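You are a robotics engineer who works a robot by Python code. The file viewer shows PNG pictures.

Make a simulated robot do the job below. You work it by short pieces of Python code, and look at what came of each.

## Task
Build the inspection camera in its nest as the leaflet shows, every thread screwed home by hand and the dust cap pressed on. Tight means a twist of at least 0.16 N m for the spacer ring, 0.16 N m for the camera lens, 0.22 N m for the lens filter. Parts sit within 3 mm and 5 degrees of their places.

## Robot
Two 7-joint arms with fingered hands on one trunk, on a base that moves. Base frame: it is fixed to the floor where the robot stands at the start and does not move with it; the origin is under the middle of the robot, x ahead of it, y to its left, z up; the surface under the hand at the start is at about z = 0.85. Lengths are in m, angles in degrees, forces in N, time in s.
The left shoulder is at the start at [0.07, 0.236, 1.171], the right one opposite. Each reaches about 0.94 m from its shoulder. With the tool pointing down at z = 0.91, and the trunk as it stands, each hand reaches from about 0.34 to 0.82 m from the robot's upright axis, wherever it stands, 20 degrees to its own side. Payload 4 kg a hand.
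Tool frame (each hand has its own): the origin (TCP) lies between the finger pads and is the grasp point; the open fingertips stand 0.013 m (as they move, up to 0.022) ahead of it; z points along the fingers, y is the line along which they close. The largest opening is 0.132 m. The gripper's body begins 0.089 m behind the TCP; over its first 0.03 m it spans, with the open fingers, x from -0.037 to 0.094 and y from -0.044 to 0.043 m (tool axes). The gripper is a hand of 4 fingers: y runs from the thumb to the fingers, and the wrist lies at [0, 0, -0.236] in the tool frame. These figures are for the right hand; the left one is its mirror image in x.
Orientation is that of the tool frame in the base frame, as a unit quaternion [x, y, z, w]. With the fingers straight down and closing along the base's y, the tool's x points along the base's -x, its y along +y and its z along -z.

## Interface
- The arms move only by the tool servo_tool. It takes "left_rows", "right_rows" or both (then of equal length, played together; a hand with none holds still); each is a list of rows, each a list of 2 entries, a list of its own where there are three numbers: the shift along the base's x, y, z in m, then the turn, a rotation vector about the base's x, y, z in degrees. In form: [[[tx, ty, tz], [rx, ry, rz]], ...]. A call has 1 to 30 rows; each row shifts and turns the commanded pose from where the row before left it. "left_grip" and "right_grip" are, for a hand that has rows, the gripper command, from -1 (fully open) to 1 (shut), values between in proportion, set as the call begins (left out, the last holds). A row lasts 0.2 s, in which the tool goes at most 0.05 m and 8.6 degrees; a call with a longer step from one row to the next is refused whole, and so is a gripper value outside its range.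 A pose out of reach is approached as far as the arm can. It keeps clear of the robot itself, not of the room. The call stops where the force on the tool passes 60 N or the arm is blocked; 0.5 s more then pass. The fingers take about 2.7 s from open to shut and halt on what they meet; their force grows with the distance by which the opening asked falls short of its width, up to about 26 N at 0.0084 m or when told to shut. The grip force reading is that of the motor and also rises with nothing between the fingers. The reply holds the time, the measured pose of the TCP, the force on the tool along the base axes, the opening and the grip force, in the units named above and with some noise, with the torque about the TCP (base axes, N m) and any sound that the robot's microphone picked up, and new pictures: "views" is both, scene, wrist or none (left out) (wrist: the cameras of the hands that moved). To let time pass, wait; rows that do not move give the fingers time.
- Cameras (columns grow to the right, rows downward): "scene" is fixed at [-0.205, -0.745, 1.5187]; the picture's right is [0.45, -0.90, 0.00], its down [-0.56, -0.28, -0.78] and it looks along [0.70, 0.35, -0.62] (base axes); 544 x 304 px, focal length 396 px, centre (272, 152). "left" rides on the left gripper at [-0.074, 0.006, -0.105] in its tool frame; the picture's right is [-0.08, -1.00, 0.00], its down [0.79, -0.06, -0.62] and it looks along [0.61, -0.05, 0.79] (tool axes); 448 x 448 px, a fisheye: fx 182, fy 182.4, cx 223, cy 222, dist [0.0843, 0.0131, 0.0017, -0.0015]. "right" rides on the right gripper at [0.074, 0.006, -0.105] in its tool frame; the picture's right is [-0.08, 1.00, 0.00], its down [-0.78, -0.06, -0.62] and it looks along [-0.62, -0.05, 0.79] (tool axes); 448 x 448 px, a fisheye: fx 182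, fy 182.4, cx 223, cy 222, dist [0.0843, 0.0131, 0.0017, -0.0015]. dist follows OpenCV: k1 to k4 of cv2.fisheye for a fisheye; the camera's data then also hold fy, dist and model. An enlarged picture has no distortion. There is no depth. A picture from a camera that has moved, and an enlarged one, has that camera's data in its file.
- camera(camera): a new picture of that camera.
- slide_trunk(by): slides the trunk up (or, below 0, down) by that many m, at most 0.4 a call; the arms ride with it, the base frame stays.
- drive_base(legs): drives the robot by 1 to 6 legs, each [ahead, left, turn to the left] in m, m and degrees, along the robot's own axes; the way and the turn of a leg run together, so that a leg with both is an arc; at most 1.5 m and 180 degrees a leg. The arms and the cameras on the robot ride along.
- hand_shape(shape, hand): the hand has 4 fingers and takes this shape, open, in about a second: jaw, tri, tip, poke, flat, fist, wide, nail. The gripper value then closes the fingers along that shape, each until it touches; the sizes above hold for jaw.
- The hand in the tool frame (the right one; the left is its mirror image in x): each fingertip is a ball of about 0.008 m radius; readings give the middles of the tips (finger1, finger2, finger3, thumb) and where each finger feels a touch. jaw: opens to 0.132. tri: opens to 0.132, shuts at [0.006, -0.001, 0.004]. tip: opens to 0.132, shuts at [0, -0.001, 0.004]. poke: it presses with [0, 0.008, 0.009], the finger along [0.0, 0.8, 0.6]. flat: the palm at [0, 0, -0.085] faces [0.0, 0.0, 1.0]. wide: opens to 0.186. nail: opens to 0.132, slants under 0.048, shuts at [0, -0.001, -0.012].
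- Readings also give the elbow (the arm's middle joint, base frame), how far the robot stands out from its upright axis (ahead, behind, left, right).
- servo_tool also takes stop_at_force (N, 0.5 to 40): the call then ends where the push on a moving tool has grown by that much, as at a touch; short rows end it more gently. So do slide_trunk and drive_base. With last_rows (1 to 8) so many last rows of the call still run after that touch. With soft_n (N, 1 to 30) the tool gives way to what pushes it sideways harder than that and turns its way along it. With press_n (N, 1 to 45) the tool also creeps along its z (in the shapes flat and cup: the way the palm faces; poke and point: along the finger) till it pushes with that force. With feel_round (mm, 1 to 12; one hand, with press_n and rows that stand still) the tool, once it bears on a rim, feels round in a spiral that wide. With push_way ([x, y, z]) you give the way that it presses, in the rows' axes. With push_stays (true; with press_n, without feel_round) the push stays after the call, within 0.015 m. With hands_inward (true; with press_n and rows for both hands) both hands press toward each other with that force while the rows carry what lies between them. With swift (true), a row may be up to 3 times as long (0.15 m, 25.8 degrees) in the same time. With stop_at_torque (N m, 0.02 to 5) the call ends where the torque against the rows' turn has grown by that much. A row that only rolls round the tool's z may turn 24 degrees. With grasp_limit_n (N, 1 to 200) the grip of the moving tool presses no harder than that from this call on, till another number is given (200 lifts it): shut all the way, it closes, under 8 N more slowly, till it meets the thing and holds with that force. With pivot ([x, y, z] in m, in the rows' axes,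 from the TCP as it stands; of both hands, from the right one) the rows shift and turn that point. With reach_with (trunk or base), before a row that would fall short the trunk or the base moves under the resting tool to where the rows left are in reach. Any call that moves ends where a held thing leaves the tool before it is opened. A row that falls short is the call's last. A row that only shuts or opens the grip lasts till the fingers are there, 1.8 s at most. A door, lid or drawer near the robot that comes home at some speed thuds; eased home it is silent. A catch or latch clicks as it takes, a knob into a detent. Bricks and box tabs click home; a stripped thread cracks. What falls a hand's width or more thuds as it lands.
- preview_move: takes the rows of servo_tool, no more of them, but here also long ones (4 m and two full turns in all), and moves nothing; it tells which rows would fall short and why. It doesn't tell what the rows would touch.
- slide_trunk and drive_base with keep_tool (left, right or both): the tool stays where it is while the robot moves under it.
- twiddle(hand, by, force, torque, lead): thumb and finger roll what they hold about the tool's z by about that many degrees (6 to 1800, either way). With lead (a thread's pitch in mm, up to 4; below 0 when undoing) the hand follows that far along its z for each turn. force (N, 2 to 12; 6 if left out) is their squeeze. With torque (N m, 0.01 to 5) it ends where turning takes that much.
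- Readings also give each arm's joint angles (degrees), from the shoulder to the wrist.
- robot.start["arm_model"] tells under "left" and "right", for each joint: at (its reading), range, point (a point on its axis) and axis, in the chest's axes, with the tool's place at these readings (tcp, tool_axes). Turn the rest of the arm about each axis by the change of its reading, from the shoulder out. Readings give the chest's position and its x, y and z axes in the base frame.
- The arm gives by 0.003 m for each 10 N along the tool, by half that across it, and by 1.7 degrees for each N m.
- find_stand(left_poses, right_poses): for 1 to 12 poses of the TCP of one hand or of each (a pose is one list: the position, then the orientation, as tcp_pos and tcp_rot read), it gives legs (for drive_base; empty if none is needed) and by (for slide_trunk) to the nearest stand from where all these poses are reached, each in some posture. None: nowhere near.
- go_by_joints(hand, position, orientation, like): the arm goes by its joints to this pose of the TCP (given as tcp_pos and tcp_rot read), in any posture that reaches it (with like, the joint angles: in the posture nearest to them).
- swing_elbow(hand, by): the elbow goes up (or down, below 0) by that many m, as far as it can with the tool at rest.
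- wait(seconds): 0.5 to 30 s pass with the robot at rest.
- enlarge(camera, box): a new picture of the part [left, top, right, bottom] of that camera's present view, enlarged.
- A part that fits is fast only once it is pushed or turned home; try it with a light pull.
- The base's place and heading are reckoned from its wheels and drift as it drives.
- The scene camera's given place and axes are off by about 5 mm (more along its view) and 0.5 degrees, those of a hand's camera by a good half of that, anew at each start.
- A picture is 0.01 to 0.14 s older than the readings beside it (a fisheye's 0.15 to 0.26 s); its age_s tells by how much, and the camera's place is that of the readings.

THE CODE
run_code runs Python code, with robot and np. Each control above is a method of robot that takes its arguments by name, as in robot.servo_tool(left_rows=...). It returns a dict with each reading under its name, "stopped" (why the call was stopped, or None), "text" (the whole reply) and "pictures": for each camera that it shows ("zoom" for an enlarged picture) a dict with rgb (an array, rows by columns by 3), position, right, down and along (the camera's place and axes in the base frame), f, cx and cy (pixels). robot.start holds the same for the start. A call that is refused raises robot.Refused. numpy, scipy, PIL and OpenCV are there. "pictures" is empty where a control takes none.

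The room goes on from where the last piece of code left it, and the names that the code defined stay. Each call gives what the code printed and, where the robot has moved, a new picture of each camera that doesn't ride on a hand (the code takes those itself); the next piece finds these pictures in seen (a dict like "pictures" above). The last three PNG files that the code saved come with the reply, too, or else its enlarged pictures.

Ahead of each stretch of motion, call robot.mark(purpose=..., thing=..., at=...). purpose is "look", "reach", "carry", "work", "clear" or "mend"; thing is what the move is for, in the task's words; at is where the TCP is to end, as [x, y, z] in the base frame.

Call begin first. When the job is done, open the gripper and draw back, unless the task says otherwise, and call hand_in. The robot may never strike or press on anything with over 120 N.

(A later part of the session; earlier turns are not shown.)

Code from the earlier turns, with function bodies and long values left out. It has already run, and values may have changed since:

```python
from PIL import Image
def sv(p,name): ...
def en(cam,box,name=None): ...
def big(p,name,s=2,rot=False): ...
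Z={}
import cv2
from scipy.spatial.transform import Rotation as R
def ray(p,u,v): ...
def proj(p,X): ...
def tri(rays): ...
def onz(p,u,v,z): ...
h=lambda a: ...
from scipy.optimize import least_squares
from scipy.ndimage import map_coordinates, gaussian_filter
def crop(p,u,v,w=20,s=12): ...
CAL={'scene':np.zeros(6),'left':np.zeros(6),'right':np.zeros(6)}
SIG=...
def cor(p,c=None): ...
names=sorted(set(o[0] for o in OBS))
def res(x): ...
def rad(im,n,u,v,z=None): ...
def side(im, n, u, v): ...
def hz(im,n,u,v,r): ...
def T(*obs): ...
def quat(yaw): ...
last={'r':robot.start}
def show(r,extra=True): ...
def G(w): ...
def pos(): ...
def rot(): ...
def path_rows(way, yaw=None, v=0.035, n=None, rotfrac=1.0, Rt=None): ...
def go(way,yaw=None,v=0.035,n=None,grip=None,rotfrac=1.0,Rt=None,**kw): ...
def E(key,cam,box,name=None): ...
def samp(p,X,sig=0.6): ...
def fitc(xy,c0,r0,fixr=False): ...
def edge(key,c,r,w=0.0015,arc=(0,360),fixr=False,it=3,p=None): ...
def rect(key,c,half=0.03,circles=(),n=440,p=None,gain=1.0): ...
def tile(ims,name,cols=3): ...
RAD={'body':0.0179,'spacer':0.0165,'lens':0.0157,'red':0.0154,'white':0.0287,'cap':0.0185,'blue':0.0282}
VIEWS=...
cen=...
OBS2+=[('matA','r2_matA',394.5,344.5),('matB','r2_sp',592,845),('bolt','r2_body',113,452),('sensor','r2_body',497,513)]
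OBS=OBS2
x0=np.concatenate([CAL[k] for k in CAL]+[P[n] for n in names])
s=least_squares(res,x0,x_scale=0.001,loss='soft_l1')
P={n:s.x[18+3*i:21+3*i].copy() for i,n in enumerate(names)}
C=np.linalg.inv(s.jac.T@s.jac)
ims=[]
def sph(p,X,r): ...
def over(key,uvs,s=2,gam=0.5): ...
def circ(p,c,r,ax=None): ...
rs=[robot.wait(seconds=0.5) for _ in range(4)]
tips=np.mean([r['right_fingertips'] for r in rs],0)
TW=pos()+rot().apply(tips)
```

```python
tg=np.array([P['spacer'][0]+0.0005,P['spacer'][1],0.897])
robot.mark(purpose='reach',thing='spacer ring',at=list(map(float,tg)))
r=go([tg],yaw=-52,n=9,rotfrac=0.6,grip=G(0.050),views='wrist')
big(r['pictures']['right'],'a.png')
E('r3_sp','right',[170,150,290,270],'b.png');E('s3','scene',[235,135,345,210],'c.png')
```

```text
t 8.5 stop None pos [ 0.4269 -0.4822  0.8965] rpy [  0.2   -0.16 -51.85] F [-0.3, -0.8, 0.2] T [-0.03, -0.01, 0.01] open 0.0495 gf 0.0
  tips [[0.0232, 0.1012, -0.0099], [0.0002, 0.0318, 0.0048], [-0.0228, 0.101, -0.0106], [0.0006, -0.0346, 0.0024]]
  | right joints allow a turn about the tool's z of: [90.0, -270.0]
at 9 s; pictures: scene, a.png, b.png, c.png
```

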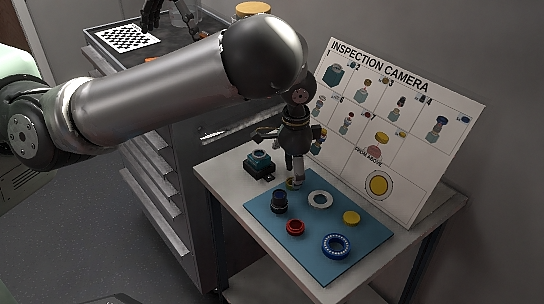

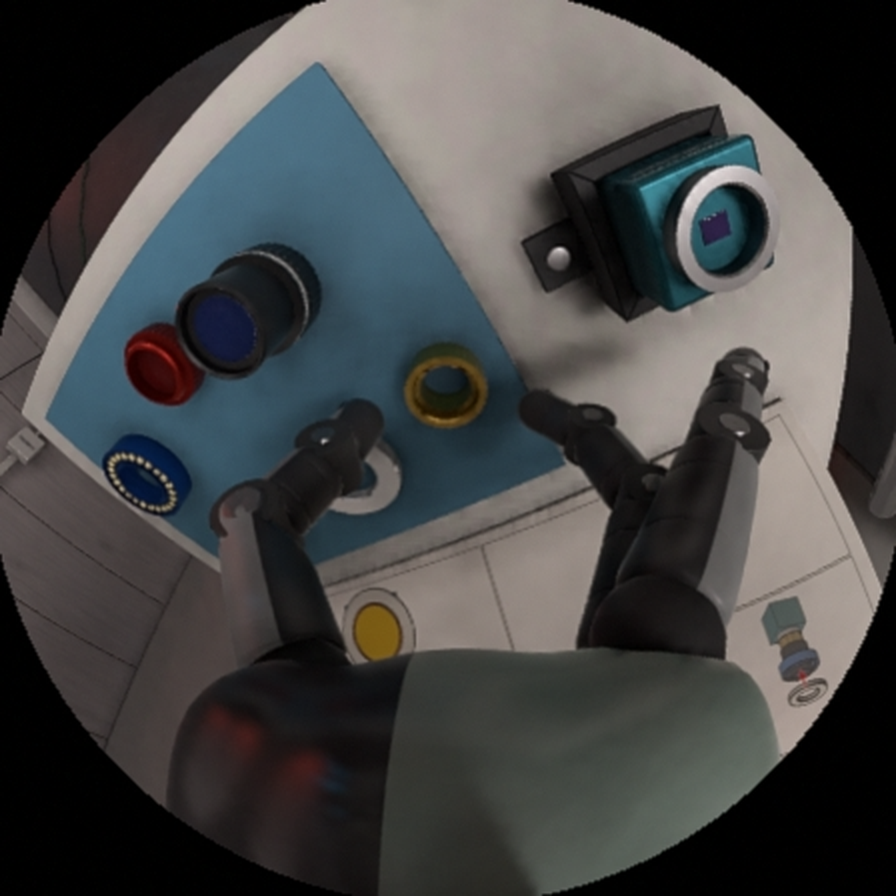

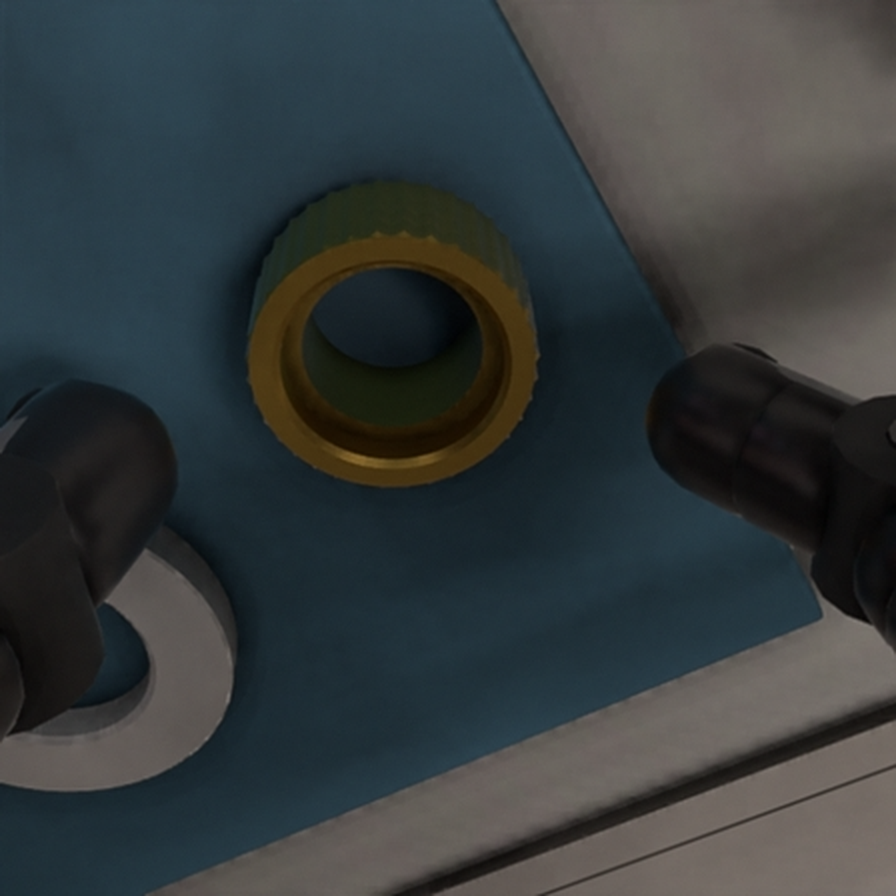

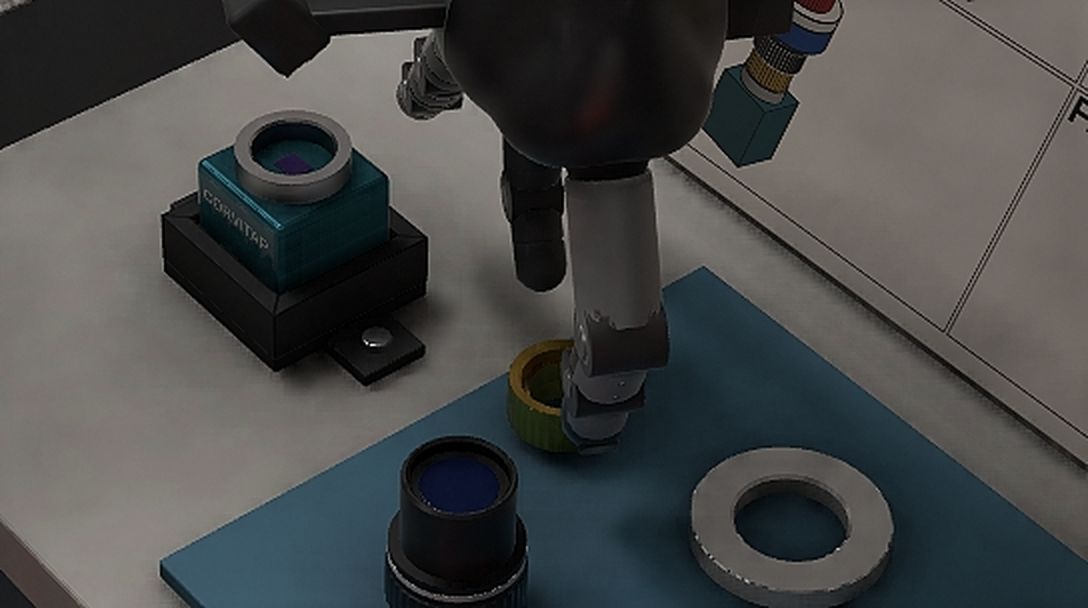

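```python
E('r3_body','right',[310,65,400,160]);E('r3_lens','right',[55,115,170,210])
E('s3b','scene',[265,150,325,200])
for n,k in (('spacer','r3_sp'),('body','r3_body'),('lens','r3_lens')):
    c,r_,pts,fr,sd=edge(k,P[n],RAD[n],w=0.0012);print(n,k,((c-P[n])*1000).round(2),round(r_*1000,2),round(fr,2),round(sd*1000,2))
TW3=pos()+rot().apply(np.array(last['r']['right_fingertips']))
for k,nm in(('r3_sp','a.png'),('s3b','b.png')):
    p=cor(Z[k]);Image.fromarray(over(k,[sph(p,X.copy(),0.008) for X in TW3]+[circ(p,P['spacer'],RAD['spacer'])])).save(nm)
print(Z['s3b']['f'])
```

```text
spacer r3_sp [-1.54 -1.06  0.  ] 16.38 0.91 0.09
body r3_body [-0.14  0.64  0.  ] 16.9 0.69 0.18
lens r3_lens [-0.32 -0.93  0.  ] 15.68 0.9 0.13
2404.6
at 9 s; pictures: a.png, b.png
```

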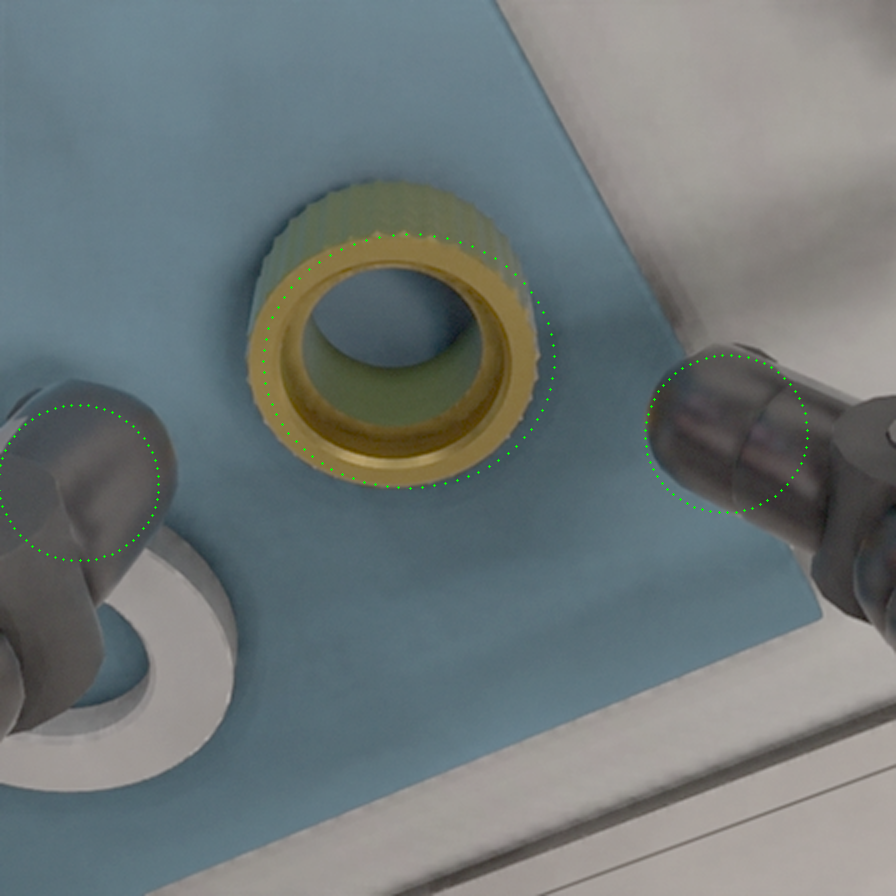

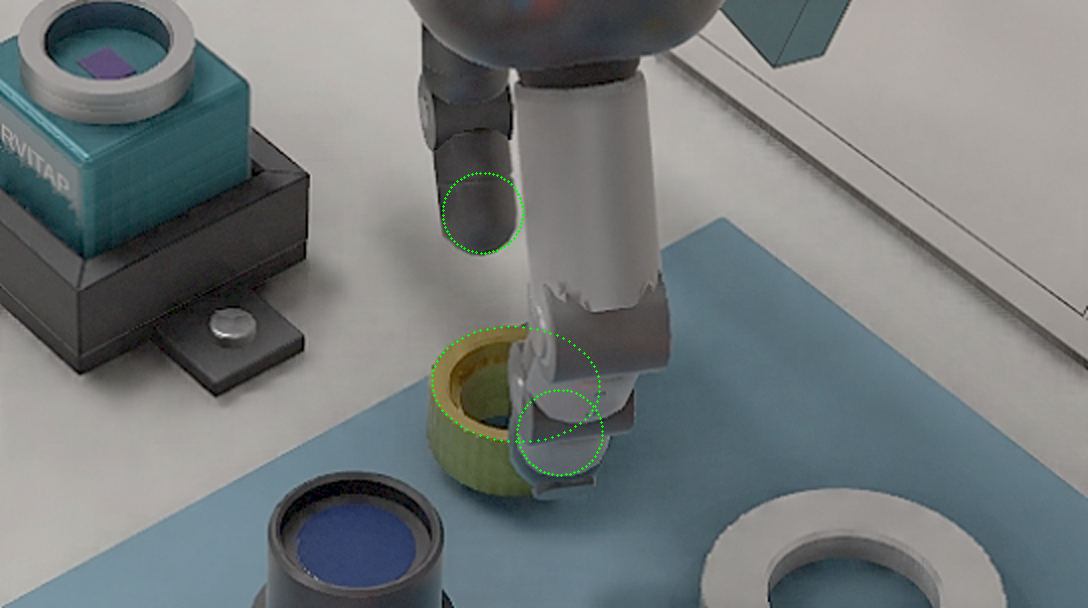

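```python
E('r3_matA','right',[135,15,185,65]);E('r3_mat2','right',[255,100,305,150])
ims=[]
for n,k in (('spacer','r3_sp'),('body','r3_body'),('lens','r3_lens')):
    ims.append(rect(k,P[n],RAD[n]*1.4,[(P[n],RAD[n])],n=448))
ims+=[Z['r3_matA']['rgb'],Z['r3_mat2']['rgb'],Z['r3_body']['rgb']]
tile(ims,'a.png')
for k in('r3_sp','r3_body','r3_matA'):print({a:b for a,b in Z[k].items() if a not in('rgb','R')})
```

```text
{'position': array([ 0.3841, -0.4196,  1.0019]), 'right': array([8.314e-01, 5.556e-01, 5.000e-04]), 'down': array([ 0.4362, -0.6535,  0.6186]), 'along': array([ 0.344 , -0.5141, -0.7857]), 'f': 634.1, 'cx': 196.1, 'cy': 271.0, 'age_s': 0.205, 'cam': 'right', 'tcp': array([ 0.4269, -0.4822,  0.8965])}
{'position': array([ 0.3841, -0.4196,  1.0019]), 'right': array([8.314e-01, 5.556e-01, 5.000e-04]), 'down': array([ 0.4362, -0.6535,  0.6186]), 'along': array([ 0.344 , -0.5141, -0.7857]), 'f': 252.7, 'cx': -94.0, 'cy': 541.7, 'age_s': 0.205, 'cam': 'right', 'tcp': array([ 0.4269, -0.4822,  0.8965])}
{'position': array([ 0.3841, -0.4196,  1.0019]), 'right': array([8.314e-01, 5.556e-01, 5.000e-04]), 'down': array([ 0.4362, -0.6535,  0.6186]), 'along': array([ 0.344 , -0.5141, -0.7857]), 'f': 603.0, 'cx': 534.2, 'cy': 1091.0, 'age_s': 0.205, 'cam': 'right', 'tcp': array([ 0.4269, -0.4822,  0.8965])}
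at 9 s; pictures: a.png
```

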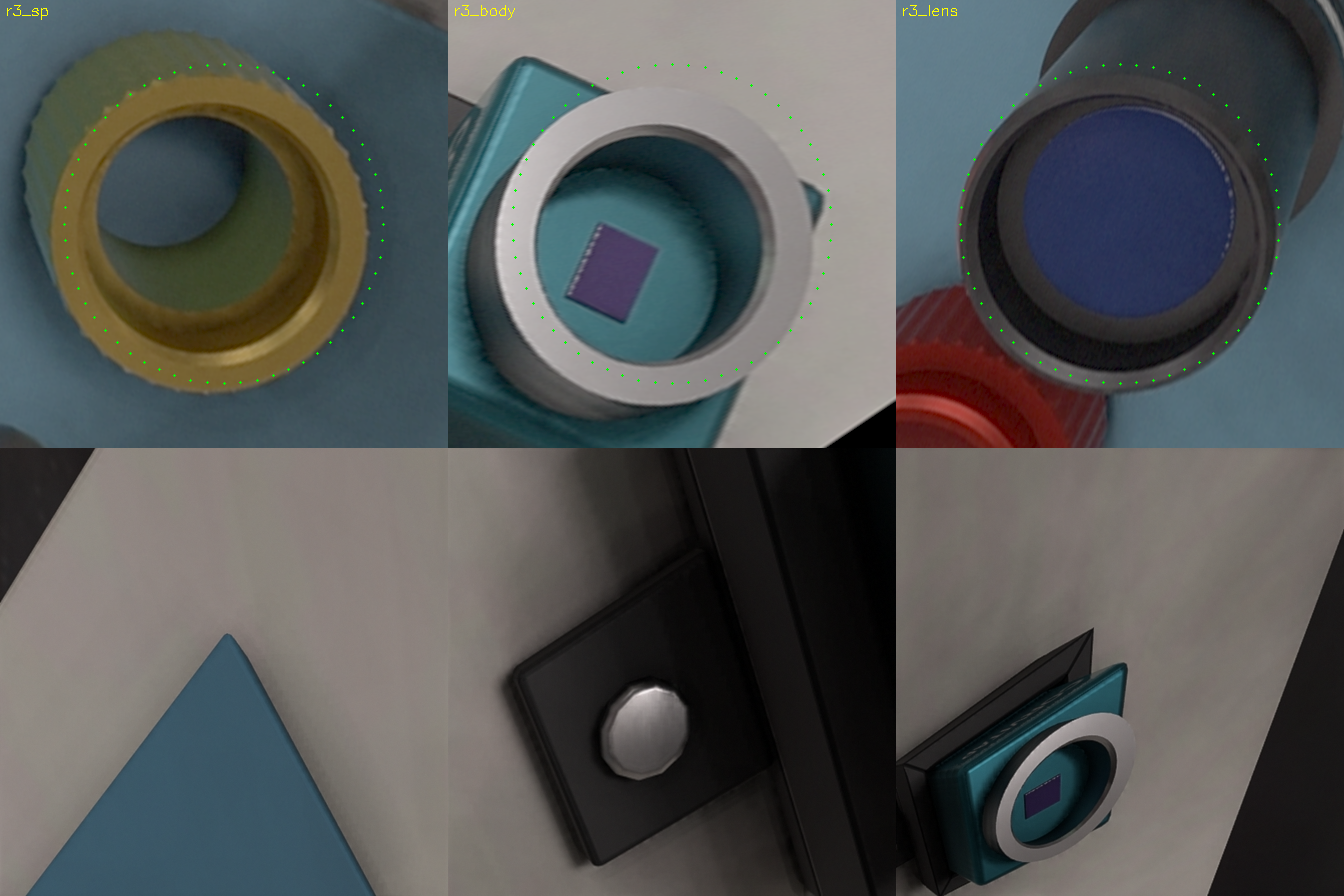

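```python
def pid(k):
    p=Z[k]
    if p['cam']!='right': return None
    return p.get('pid') or k.split('_')[0]
PC={}
def cor(p,c=None,pc=None):
    if c is None: c=CAL[p['cam']]
    if pc is not None: c=c+pc
    M=np.stack([p['right'],p['down'],p['along']],1)
    U,_,Vt=np.linalg.svd(M);M=U@Vt
    M2=M@R.from_rotvec(c[3:]).as_matrix()
    q=dict(p);q['position']=p['position']+M@c[:3];q['right'],q['down'],q['along']=M2.T
    return q
def backz(p,uv,z):
    d=p['along']+np.outer((uv[:,0]-p['cx'])/p['f'],p['right'])+np.outer((uv[:,1]-p['cy'])/p['f'],p['down'])
    return p['position']+d*((z-p['position'][2])/d[:,2])[:,None]
EDG=[]
def addedge(n,k,off=(0,0),w=0.0008,r=None,arc=(0,360),name=None):
    c,r_,pts,fr,sd=edge(k,P[n]+[off[0]/1000,off[1]/1000,0],RAD[n] if r is None else r,w=w,arc=arc)
    print(n,k,((c-P[n])*1000).round(2),round(r_*1000,2),round(fr,2),round(sd*1000,2));EDG.append((n,k,pts));return c,r_
RAD.update(body=0.018,spacer=0.0165,lens=0.0158)
for n,k in [('body','r2_body'),('body','r_1'),('body','s_1'),('body','l_1'),('spacer','r2_sp'),('spacer','r_1'),('spacer','s_1'),('spacer','l_1'),('lens','r2_lens'),('lens','s_3'),('lens','r_1')]: addedge(n,k)
addedge('spacer','r3_sp',(-1.5,-1.1));addedge('body','r3_body',(-2,-2.5));addedge('lens','r3_lens',(-.3,-.9))
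OBS=[o for o in OBS if not any(o[0]==e[0] and o[1]==e[1] for e in EDG)]
OBS+=[('matA','r3_matA',2*228.+.5,2*(632-448)+.5),('bolt','r3_mat2',2*(646-448)+.5,2*(728-448)+.5),('matB','r3_sp',823,617),('sensor','r3_body',2*(1042-896)+.5,2*(797-448)+.5)]
KNOWN=[]
def BA(psig=(0.0004,0.002),verbose=True):
    global P
    pids=sorted(set(pid(o[1]) for o in OBS+EDG)-{None});rn=sorted(set(e[0] for e in EDG))
    def un(x):
        cal={k:x[6*i:6*i+6] for i,k in enumerate(CAL)};j=18
        Pp={n:x[j+3*i:j+3+3*i] for i,n in enumerate(names)};j+=3*len(names)
        pc={n:x[j+6*i:j+6+6*i] for i,n in enumerate(pids)};j+=6*len(pids)
        return cal,Pp,pc,dict(zip(rn,x[j:]))
    def f(x):
        cal,Pp,pc,rr=un(x);out=[];cs={}
        def cam(k):
            if k not in cs: cs[k]=cor(Z[k],cal[Z[k]['cam']],pc.get(pid(k)))
            return cs[k]
        for n,im,u,v in OBS:
            p=cam(im);sg=max(0.8,0.0003*p['f']/((Pp[n]-p['position'])@p['along']));out+=list((proj(p,Pp[n])[0]-[h(u),h(v)])/sg)
        for n,k,pts in EDG:
            X=backz(cam(k),pts,Pp[n][2]);out+=list((np.linalg.norm(X[:,:2]-Pp[n][:2],axis=1)-rr[n])/0.0007)
        for k,X,u,v,sg in KNOWN:
            p=cam(k);out+=list((proj(p,X)[0]-[h(u),h(v)])/(sg*p['f']/((X-p['position'])@p['along'])))
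        for k in cal: out+=list(cal[k]/SIG[k])
        for k in pc: out+=list(pc[k]/np.repeat(psig,3))
        zs=np.array([Pp['mat'+c][2] for c in 'ABCD']);out+=list((zs-zs.mean())/0.0002)
        a,b,c,d=[Pp['mat'+c] for c in 'ABCD']
        out+=list((a+c-b-d)[:2]/0.0003)+[np.dot(b-a,d-a)/0.2/0.0003]
        out+=list((Pp['sensor']-Pp['body'])[:2]/0.0003)
        return np.array(out)
    x0=np.concatenate([CAL[k] for k in CAL]+[P[n] for n in names]+[np.zeros(6*len(pids)),[RAD[n] for n in rn]])
    s=least_squares(f,x0,x_scale=0.001,loss='soft_l1',f_scale=2)
    cal,Pp,pc,rr=un(s.x.copy());CAL.update(cal);P.update(Pp);PC.update(pc);RAD.update(rr)
    sd=np.sqrt(np.diag(np.linalg.inv(s.jac.T@s.jac)))
    for i,k in enumerate(CAL):print(k,(CAL[k][:3]*1000).round(1),np.degrees(CAL[k][3:]).round(2),(sd[6*i:6*i+3]*1000).round(1))
    for k in pc:print(k,(pc[k][:3]*1000).round(2),np.degrees(pc[k][3:]).round(2))
    for i,n in enumerate(names):print(n,P[n].round(4),(sd[18+3*i:21+3*i]*1000).round(1))
    print(s.cost,{k:round(v*1000,2) for k,v in rr.items()})
BA()
```

```text
body r2_body [ 0.17 -0.11  0.  ] 18.05 0.96 0.07
body r_1 [ 0.56 -0.15  0.  ] 18.17 1.0 0.1
body s_1 [0.41 0.48 0.  ] 18.03 1.0 0.09
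body l_1 [-0.62 -0.59  0.  ] 18.04 0.94 0.12
spacer r2_sp [-0.01 -0.04  0.  ] 16.57 0.96 0.09
spacer r_1 [ 0.35 -0.17  0.  ] 16.64 1.0 0.09
spacer s_1 [0.06 0.2  0.  ] 16.55 0.97 0.1
spacer l_1 [-0.46  0.13  0.  ] 16.59 0.76 0.18
lens r2_lens [ 0.06 -0.07  0.  ] 15.92 0.99 0.06
lens s_3 [-0.23  0.06  0.  ] 15.96 0.91 0.14
lens r_1 [0.71 0.1  0.  ] 15.64 0.92 0.14
spacer r3_sp [-1.54 -1.06  0.  ] 16.38 0.9 0.09
body r3_body [-1.97 -2.47  0.  ] 17.82 0.98 0.07
lens r3_lens [-0.32 -0.93  0.  ] 15.67 0.89 0.12
scene [ -2.3   1.4 -13.4] [-0.75 -0.27 -0.82] [2.4 2.7 2.6]
left [-1.3  0.2 -1.4] [ 0.1  -0.04  0.12] [1.8 2.  2.5]
right [-1.2 -2.1  0.2] [-0.02  0.03 -0.02] [1.  1.7 2.1]
r [ 0.05 -0.16  0.04] [-0.01  0.05 -0.05]
r2 [-0.2  -0.09  0.64] [ 0.01 -0.06 -0.03]
r3 [ 0.12  0.22 -0.73] [-0.01  0.02  0.09]
blue [ 0.2991 -0.6374  0.8703] [1.2 1.1 2.6]
body [ 0.4497 -0.3757  0.9031] [1.1 1.  2.5]
bolt [ 0.4321 -0.4139  0.8544] [1.1 1.  2.7]
cap [ 0.389  -0.6412  0.8653] [1.1 1.  2.7]
lens [ 0.3442 -0.4846  0.9047] [1.  1.  2.6]
matA [ 0.3198 -0.4026  0.8545] [1.1 1.1 2.6]
matB [ 0.51   -0.49    0.8546] [1.1 1.  2.6]
matC [ 0.3973 -0.7352  0.8545] [1.3 1.1 2.7]
matD [ 0.2072 -0.6478  0.8546] [1.3 1.2 2.7]
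red [ 0.305  -0.543   0.8743] [1.1 1.  2.6]
sensor [ 0.4497 -0.3757  0.8958] [1.1 1.  2.6]
spacer [ 0.4239 -0.4809  0.874 ] [1.  1.  2.6]
white [ 0.4117 -0.5586  0.8621] [1.1 1.  2.7]
51.707475165519114 {'body': np.float64(18.08), 'lens': np.float64(15.89), 'spacer': np.float64(16.62)}
at 9 s; pictures: none, as the robot has not moved
```

```python
KNOWN=[('r3_sp',TW3[1],728,424,0.0007),('r2_f',TW[1],678,428,0.0007),('s2_f',TW[1],465,379,0.0008),('s3b',TW3[1],480,215,0.0008)]
BA(psig=(0.0006,0.002))
for k,nm in(('r3_sp','a.png'),('s3b','b.png')):
    p=cor(Z[k],pc=PC.get(pid(k)));Image.fromarray(over(k,[sph(p,X.copy(),0.008) for X in TW3]+[circ(p,P['spacer'],RAD['spacer'])])).save(nm)
print('spacer in tool',rot().inv().apply(P['spacer']-pos())*1000)
c,r_,_,_,_=edge('r3_sp',P['spacer'],0.0165);print(rot().inv().apply(c-pos())*1000,r_)
```

```text
scene [ -0.9  -1.7 -13.3] [-0.78 -0.21 -0.81] [2.4 2.1 2.8]
left [ 2.2  1.4 -3.2] [ 0.09 -0.03  0.19] [1.5 1.7 2.1]
right [-2.4  1.4 -1.1] [-0.01 -0.04 -0.  ] [0.8 0.7 1.2]
r [-0.18 -0.67  0.03] [ 0.03  0.02 -0.07]
r2 [-0.52  0.    0.55] [ 0.01 -0.06 -0.03]
r3 [ 0.65  0.75 -0.61] [-0.04  0.04  0.1 ]
blue [ 0.3    -0.6392  0.8742] [1.  0.8 1.1]
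body [ 0.4504 -0.3783  0.9068] [0.8 0.5 1. ]
bolt [ 0.4328 -0.4164  0.8582] [0.9 0.5 1.2]
cap [ 0.3896 -0.643   0.8692] [1.  0.7 1.1]
lens [ 0.3452 -0.4868  0.9084] [0.8 0.5 1. ]
matA [ 0.3208 -0.405   0.8584] [0.9 0.6 1. ]
matB [ 0.5104 -0.4924  0.8584] [0.9 0.5 1. ]
matC [ 0.3978 -0.7368  0.8584] [1.2 0.9 1.1]
matD [ 0.2083 -0.6495  0.8585] [1.2 1.  1.1]
red [ 0.306  -0.545   0.8781] [0.9 0.7 1. ]
sensor [ 0.4504 -0.3783  0.8995] [0.9 0.5 1. ]
spacer [ 0.4246 -0.4832  0.8778] [0.8 0.4 1. ]
white [ 0.4124 -0.5607  0.866 ] [0.9 0.6 1.1]
55.668287121527 {'body': np.float64(18.03), 'lens': np.float64(15.84), 'spacer': np.float64(16.57)}
spacer in tool [ 0.71750686 -2.53106398 18.72205896]
[ 1.67184062 -3.22096649 18.71701065] 0.016428336920376884
at 9 s; pictures: a.png, b.png
```

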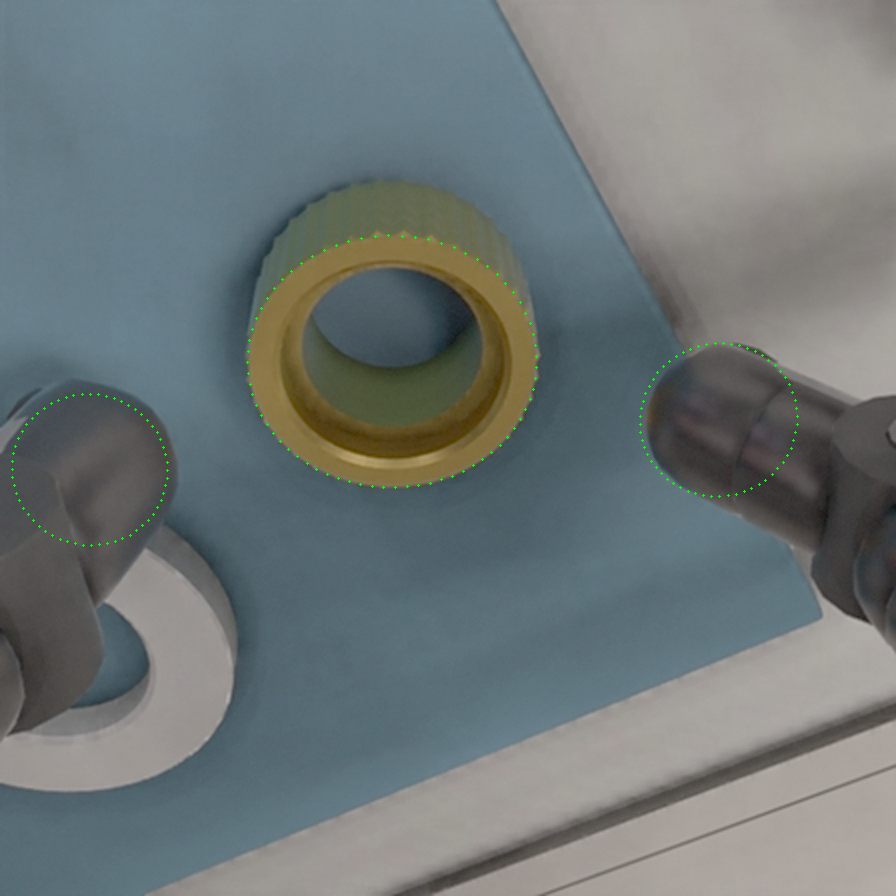

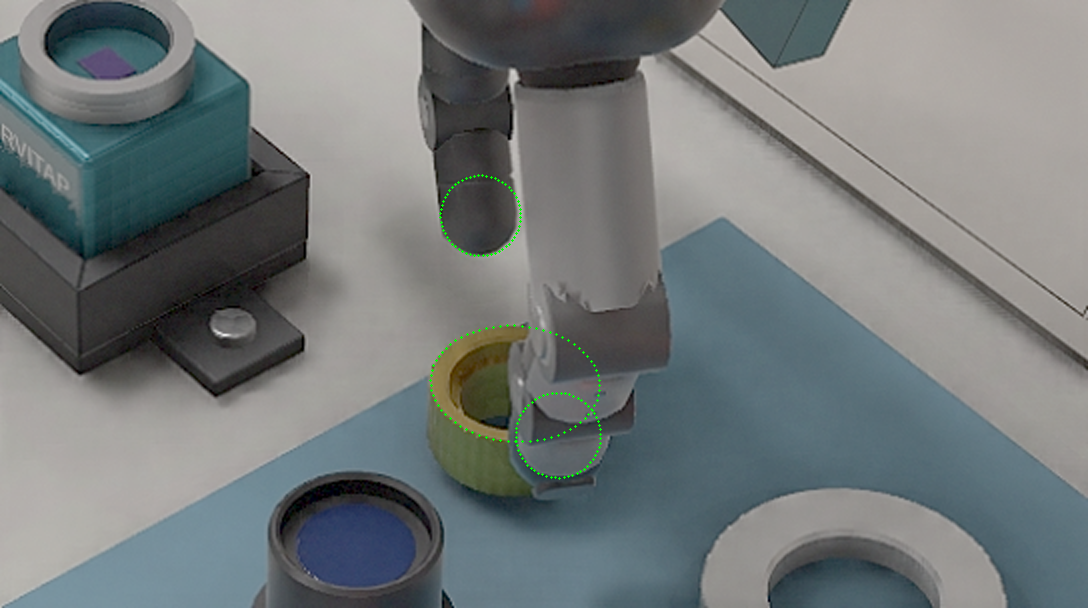

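```python
d=rot().apply(np.array([1.0-0.2,-2.8+0.9,18.7+1.6])/1000);tg=pos()+d
robot.mark(purpose='reach',thing='spacer ring',at=list(map(float,tg)))
r=go([tg],yaw=-52,n=4)
r=show(robot.servo_tool(right_rows=[[[0,0,0],[0,0,0]]],right_grip=1,grasp_limit_n=10,views='wrist'))
big(r['pictures']['right'],'a.png')
E('r4_sp','right',[170,150,290,270],'b.png');E('s4','scene',[255,150,335,200],'c.png')
```

```text
t 9.6 stop None pos [ 0.4241 -0.4813  0.8759] rpy [-5.10e-01  1.00e-02 -5.17e+01] F [0.7, 0.3, 1.1] T [-0.01, -0.01, -0.02] open 0.0495 gf 0.1
  tips [[0.0232, 0.1012, -0.0099], [0.0002, 0.0326, 0.0049], [-0.0228, 0.101, -0.0106], [0.0006, -0.0346, 0.0024]]
  | right joints allow a turn about the tool's z of: [90.0, -270.0]
t 11.3 stop None pos [ 0.4238 -0.4816  0.8756] rpy [ -0.41   0.06 -51.7 ] F [-0.5, -0.2, 0.4] T [0.0, -0.02, 0.02] open 0.0287 gf 10.3
  tips [[0.0226, 0.0912, -0.0031], [0.0006, 0.0218, 0.0042], [-0.023, 0.0908, -0.003], [-0.0003, -0.0238, 0.0036]]
  | right_mean force: [-0.24, -0.05, 0.05]
  | right_touch: [-, [-0.0007, 0.0162, 0.0051], -, [0.0003, -0.0176, 0.0031]]
  | right joints allow a turn about the tool's z of: [90.0, -270.0]
at 11 s; pictures: scene, a.png, b.png, c.png
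```

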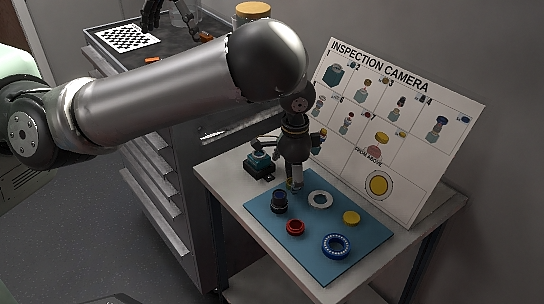

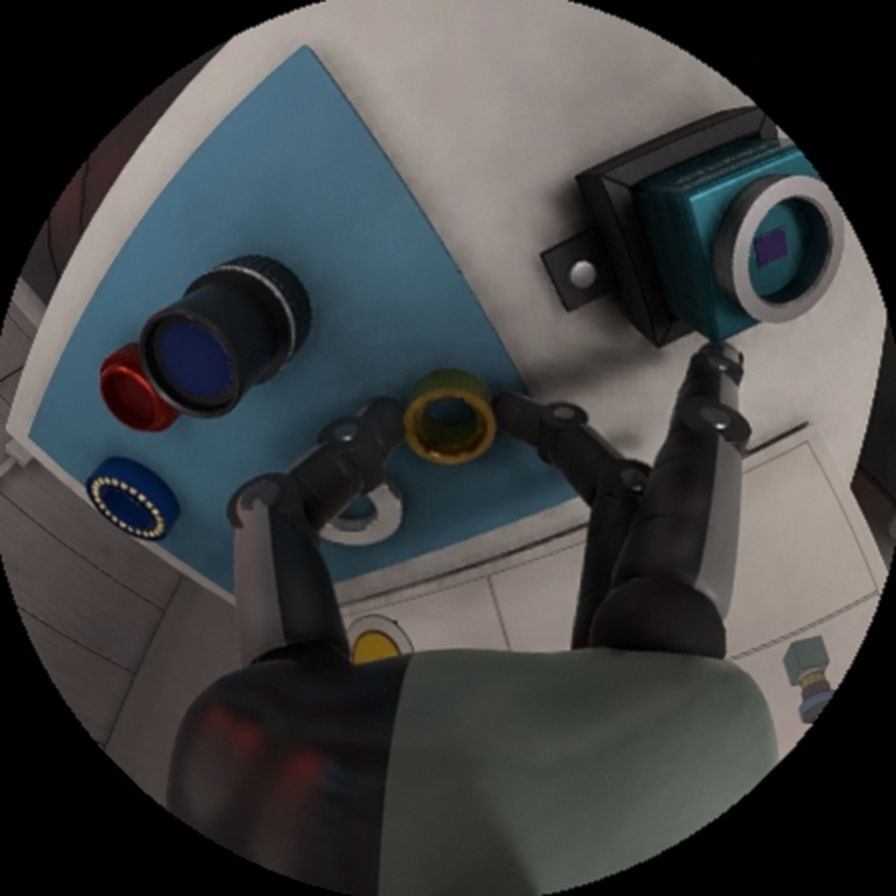

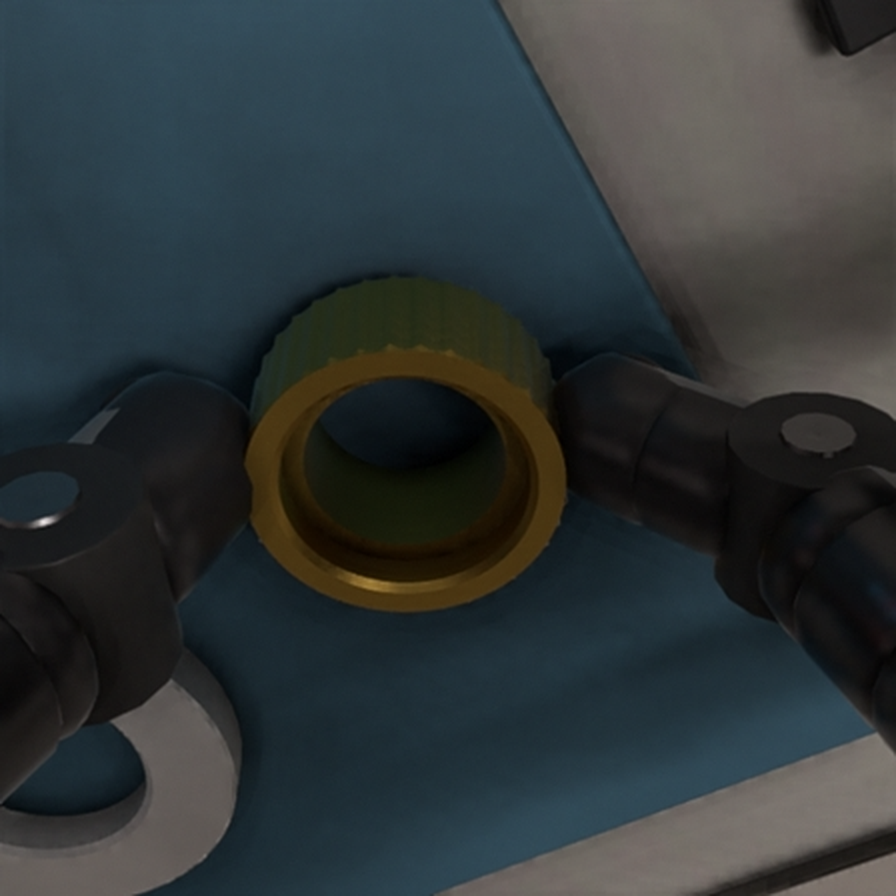

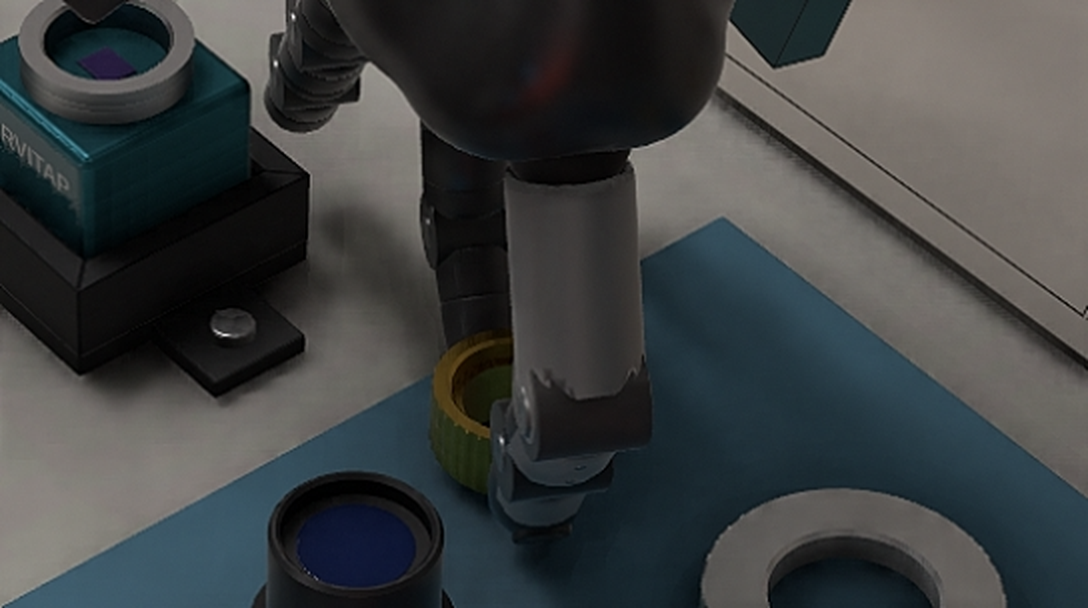

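```python
c,r_,_,fr,_=edge('r4_sp',P['spacer'],0.0165);print('spacer top in tool',rot().inv().apply(c-pos())*1000,r_,fr)
off=pos()-c
tg=np.r_[P['body'][:2]+off[:2],P['body'][2]+0.0172+0.006]
robot.mark(purpose='carry',thing='spacer ring',at=list(map(float,tg)))
p0=pos()
r=go([p0+[0,0,0.07],tg+[0,0,0.022],tg],yaw=-52,v=0.022,views='wrist')
big(r['pictures']['right'],'a.png')
E('r5_sp','right',[175,155,285,265],'b.png');E('s5','scene',[225,128,305,178],'c.png')
```

```text
spacer top in tool [-1.62566152 -0.90517128 -2.16238104] 0.014940556163923304 0.6555555555555556
t 14.1 stop None pos [ 0.4512 -0.3766  0.9302] rpy [  0.     0.51 -52.31] F [-0.2, -0.3, -0.6] T [-0.02, 0.0, -0.01] open 0.0282 gf 9.9
  tips [[0.0236, 0.0786, 0.0031], [0.0006, 0.0218, 0.0042], [-0.0236, 0.0781, 0.0036], [-0.0003, -0.0238, 0.0036]]
  | right_touch: [-, [-0.0011, 0.0172, 0.0054], -, [-0.0004, -0.0167, 0.0043]]
  | right joints allow a turn about the tool's z of: [70.0, -280.0]
at 14 s; pictures: scene, a.png, b.png, c.png
```

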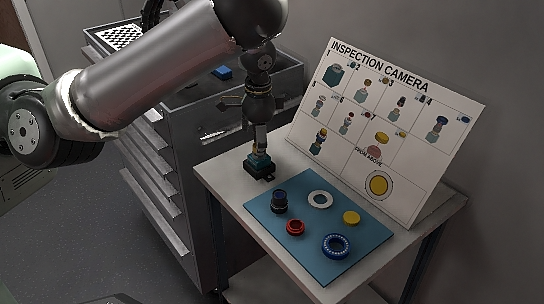

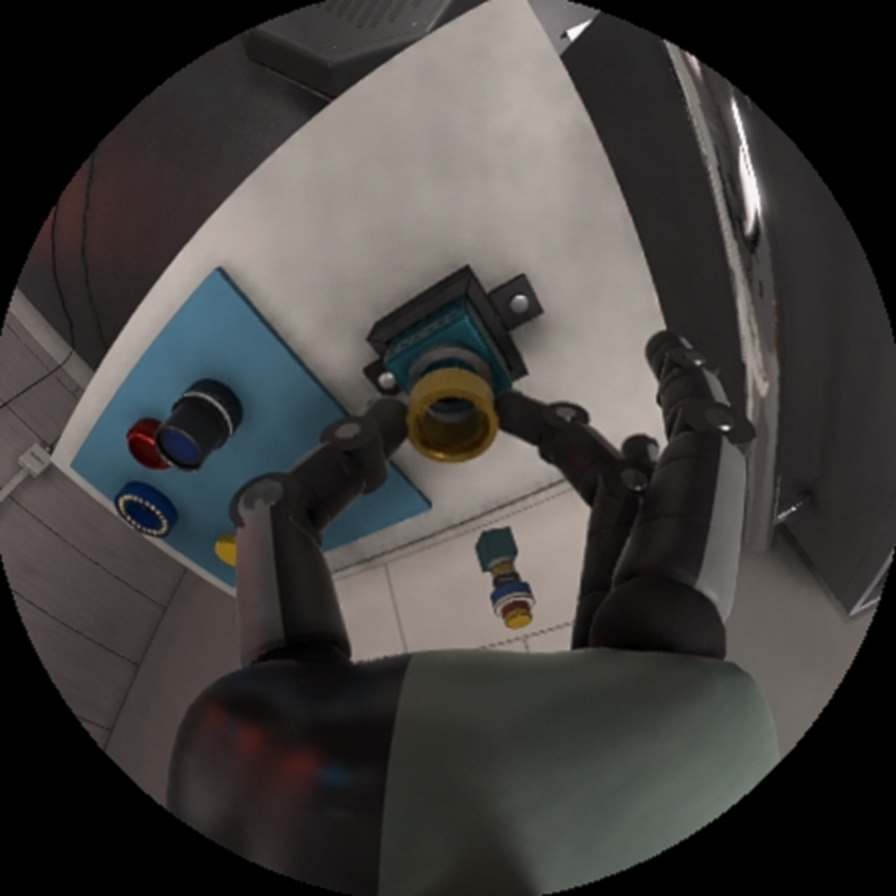

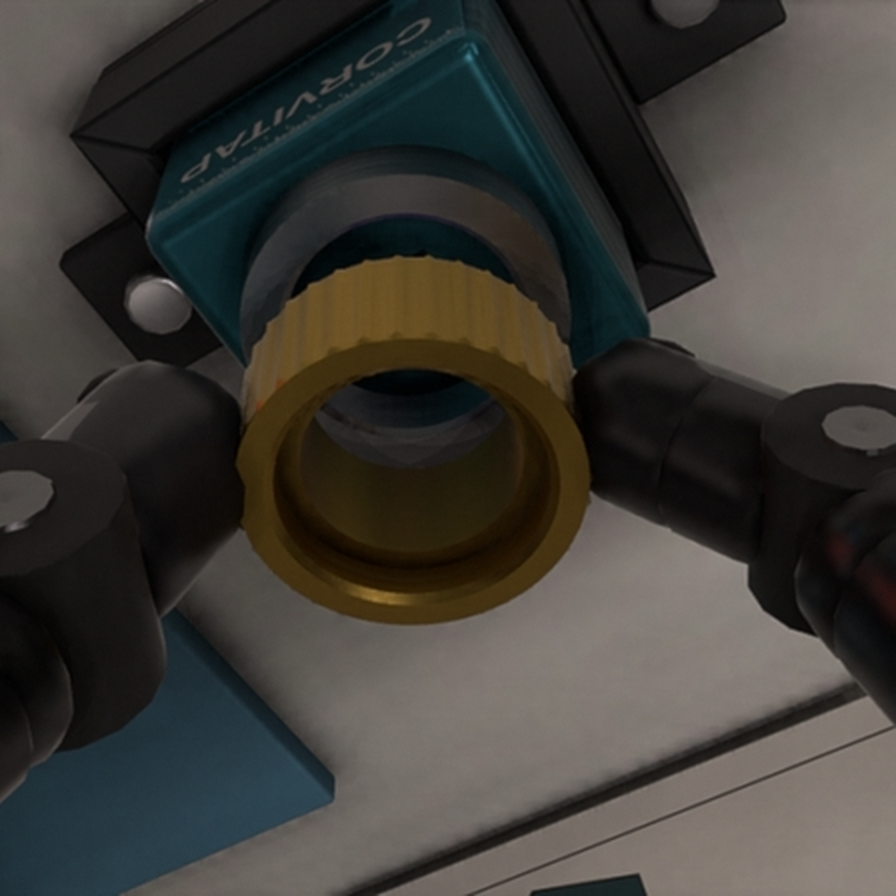

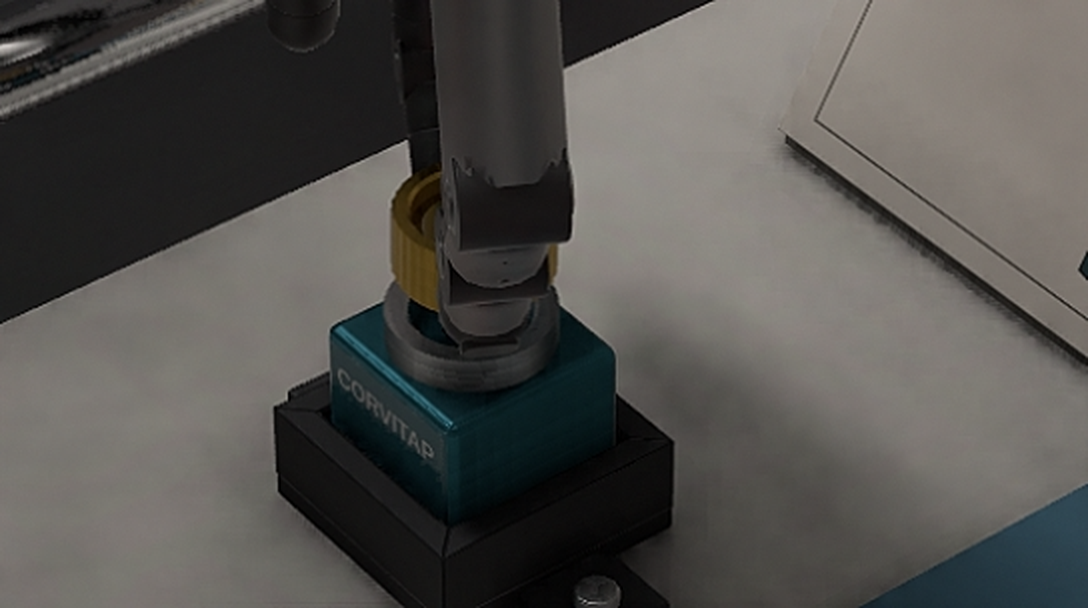

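```python
def cpts(c,tilt,r,dz,a):
    X=np.stack([r*np.cos(a),r*np.sin(a),np.full(len(a),dz)],-1)
    return np.array(c)+R.from_rotvec([tilt[0],tilt[1],0]).apply(X)
def fitpose(keys,c,circs,tilt=(0,0),free=(0,1,2,3,4),ws=(0.0012,0.0007,0.0004),zsig=None,verbose=True):
    # circs: {key:[(r,dz,a0,a1),...]} angles in degrees measured from the direction toward the camera
    x=np.r_[c,tilt].astype(float);z0=x[2]
    ps={k:cor(Z[k]) for k in keys};ims={k:np.stack([gaussian_filter(np.sqrt(ps[k]['rgb'][...,ch].astype(float)),0.8) for ch in range(3)],-1) for k in keys}
    for w in ws:
        obs=[]
        for k in keys:
            p=ps[k];d=p['position']-x[:3];az=np.arctan2(d[1],d[0]);sc=p['f']/(-(d@p['along']))
            for r,dz,a0,a1 in circs[k]:
                a=az+np.radians(np.arange(a0,a1,4.));uv=proj(p,cpts(x[:3],x[3:],r,dz,a));t=proj(p,cpts(x[:3],x[3:],r,dz,a+0.01))-uv
                nn=np.stack([t[:,1],-t[:,0]],1);nn/=np.linalg.norm(nn,axis=1)[:,None]
                ss=np.arange(-w*sc-1,w*sc+1.01,0.25);U=uv[:,None]+nn[:,None]*ss[None,:,None]
                S=np.stack([map_coordinates(ims[k][...,ch],[U[...,1],U[...,0]],order=3,mode='nearest') for ch in range(3)],-1)
                g=np.linalg.norm(np.gradient(S,axis=1),axis=-1);i=g.argmax(1);ok=(i>0)&(i<len(ss)-1)
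                obs.append((k,r,dz,a[ok],U[np.arange(len(a)),i][ok],nn[ok],sc))
        def f(y):
            xx=x.copy();xx[list(free)]=y
            o=[((proj(ps[k],cpts(xx[:3],xx[3:],r,dz,a))-U)*nn).sum(1)/sc/0.00015 for k,r,dz,a,U,nn,sc in obs if len(a)]
            if zsig: o.append([(xx[2]-z0)/zsig])
            return np.concatenate(o)
        s=least_squares(f,x[list(free)],loss='cauchy',x_scale=np.array([.001,.001,.001,.03,.03])[list(free)]);x[list(free)]=s.x
    e=f(s.x)
    if verbose: print('fit',keys,x[:3].round(4),'tilt',np.degrees(x[3:]).round(2),'inl',round(np.mean(np.abs(e)<1.5),2),'n',len(e))
    return x
def drawfit(k,items,s=2):
    p=cor(Z[k]);uv=[]
    for x,cs in items:
        d=p['position']-x[:3];az=np.arctan2(d[1],d[0])
        for r,dz,a0,a1 in cs: uv.append(proj(p,cpts(x[:3],x[3:5] if len(x)>3 else (0,0),r,dz,az+np.radians(np.arange(a0,a1,5.)))))
    return over(k,uv,s)
SP=[(0.0165,0,0,360),(0.0165,-0.0148,-60,60)]
x3=fitpose(['r3_sp'],P['spacer']+[-.001,0,0],{'r3_sp':SP})
x2=fitpose(['r2_sp'],P['spacer'],{'r2_sp':SP})
k='r4_sp';x4=fitpose([k],Z[k]['tcp']+Z[k]['R'].apply([0,-.001,-.002]),{k:SP},ws=(.002,.001,.0005));print(Z[k]['R'].inv().apply(x4[:3]-Z[k]['tcp'])*1000)
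k='r5_sp';x5=fitpose([k],Z[k]['tcp']+Z[k]['R'].apply([0,-.001,-.002]),{k:SP},ws=(.002,.001,.0005));print(Z[k]['R'].inv().apply(x5[:3]-Z[k]['tcp'])*1000)
BD=[(0.018,0,-80,80),(0.0128,0,-60,60),(0.018,-0.0077,-40,40)]
xb=fitpose([k],P['body'],{k:BD},free=(0,1));print('body',(xb[:3]-P['body'])*1000,'spacer-body',(x5-xb)[:3]*1000)
Image.fromarray(drawfit(k,[(x5,SP),(xb,BD)])).save('a.png')
Image.fromarray(drawfit('s5',[(x5,[(0.0165,0,0,360),(0.0165,-0.0148,-90,90)]),(P['body'],[(0.018,0,0,360)])])).save('b.png')
Image.fromarray(drawfit('r4_sp',[(x4,SP)])).save('c.png')
```

```text
fit ['r3_sp'] [ 0.4236 -0.4831  0.8773] tilt [-0.28  0.49] inl 0.9 n 115
fit ['r2_sp'] [ 0.4245 -0.4823  0.8786] tilt [-0.4  -0.03] inl 0.92 n 119
fit ['r4_sp'] [ 0.4274 -0.488   0.8665] tilt [-5.46  9.11] inl 0.62 n 91
[-7.27752906 -1.03771533  9.1072046 ]
fit ['r5_sp'] [ 0.4517 -0.3792  0.9324] tilt [1.44 1.07] inl 0.97 n 115
[-2.33530204 -1.17431789 -2.18538113]
fit ['r5_sp'] [ 0.4503 -0.3774  0.9068] tilt [0. 0.] inl 0.72 n 74
body [-0.10433992  0.84866346  0.        ] spacer-body [ 1.44525556 -1.76732323 25.57717681]
at 14 s; pictures: a.png, b.png, c.png
```

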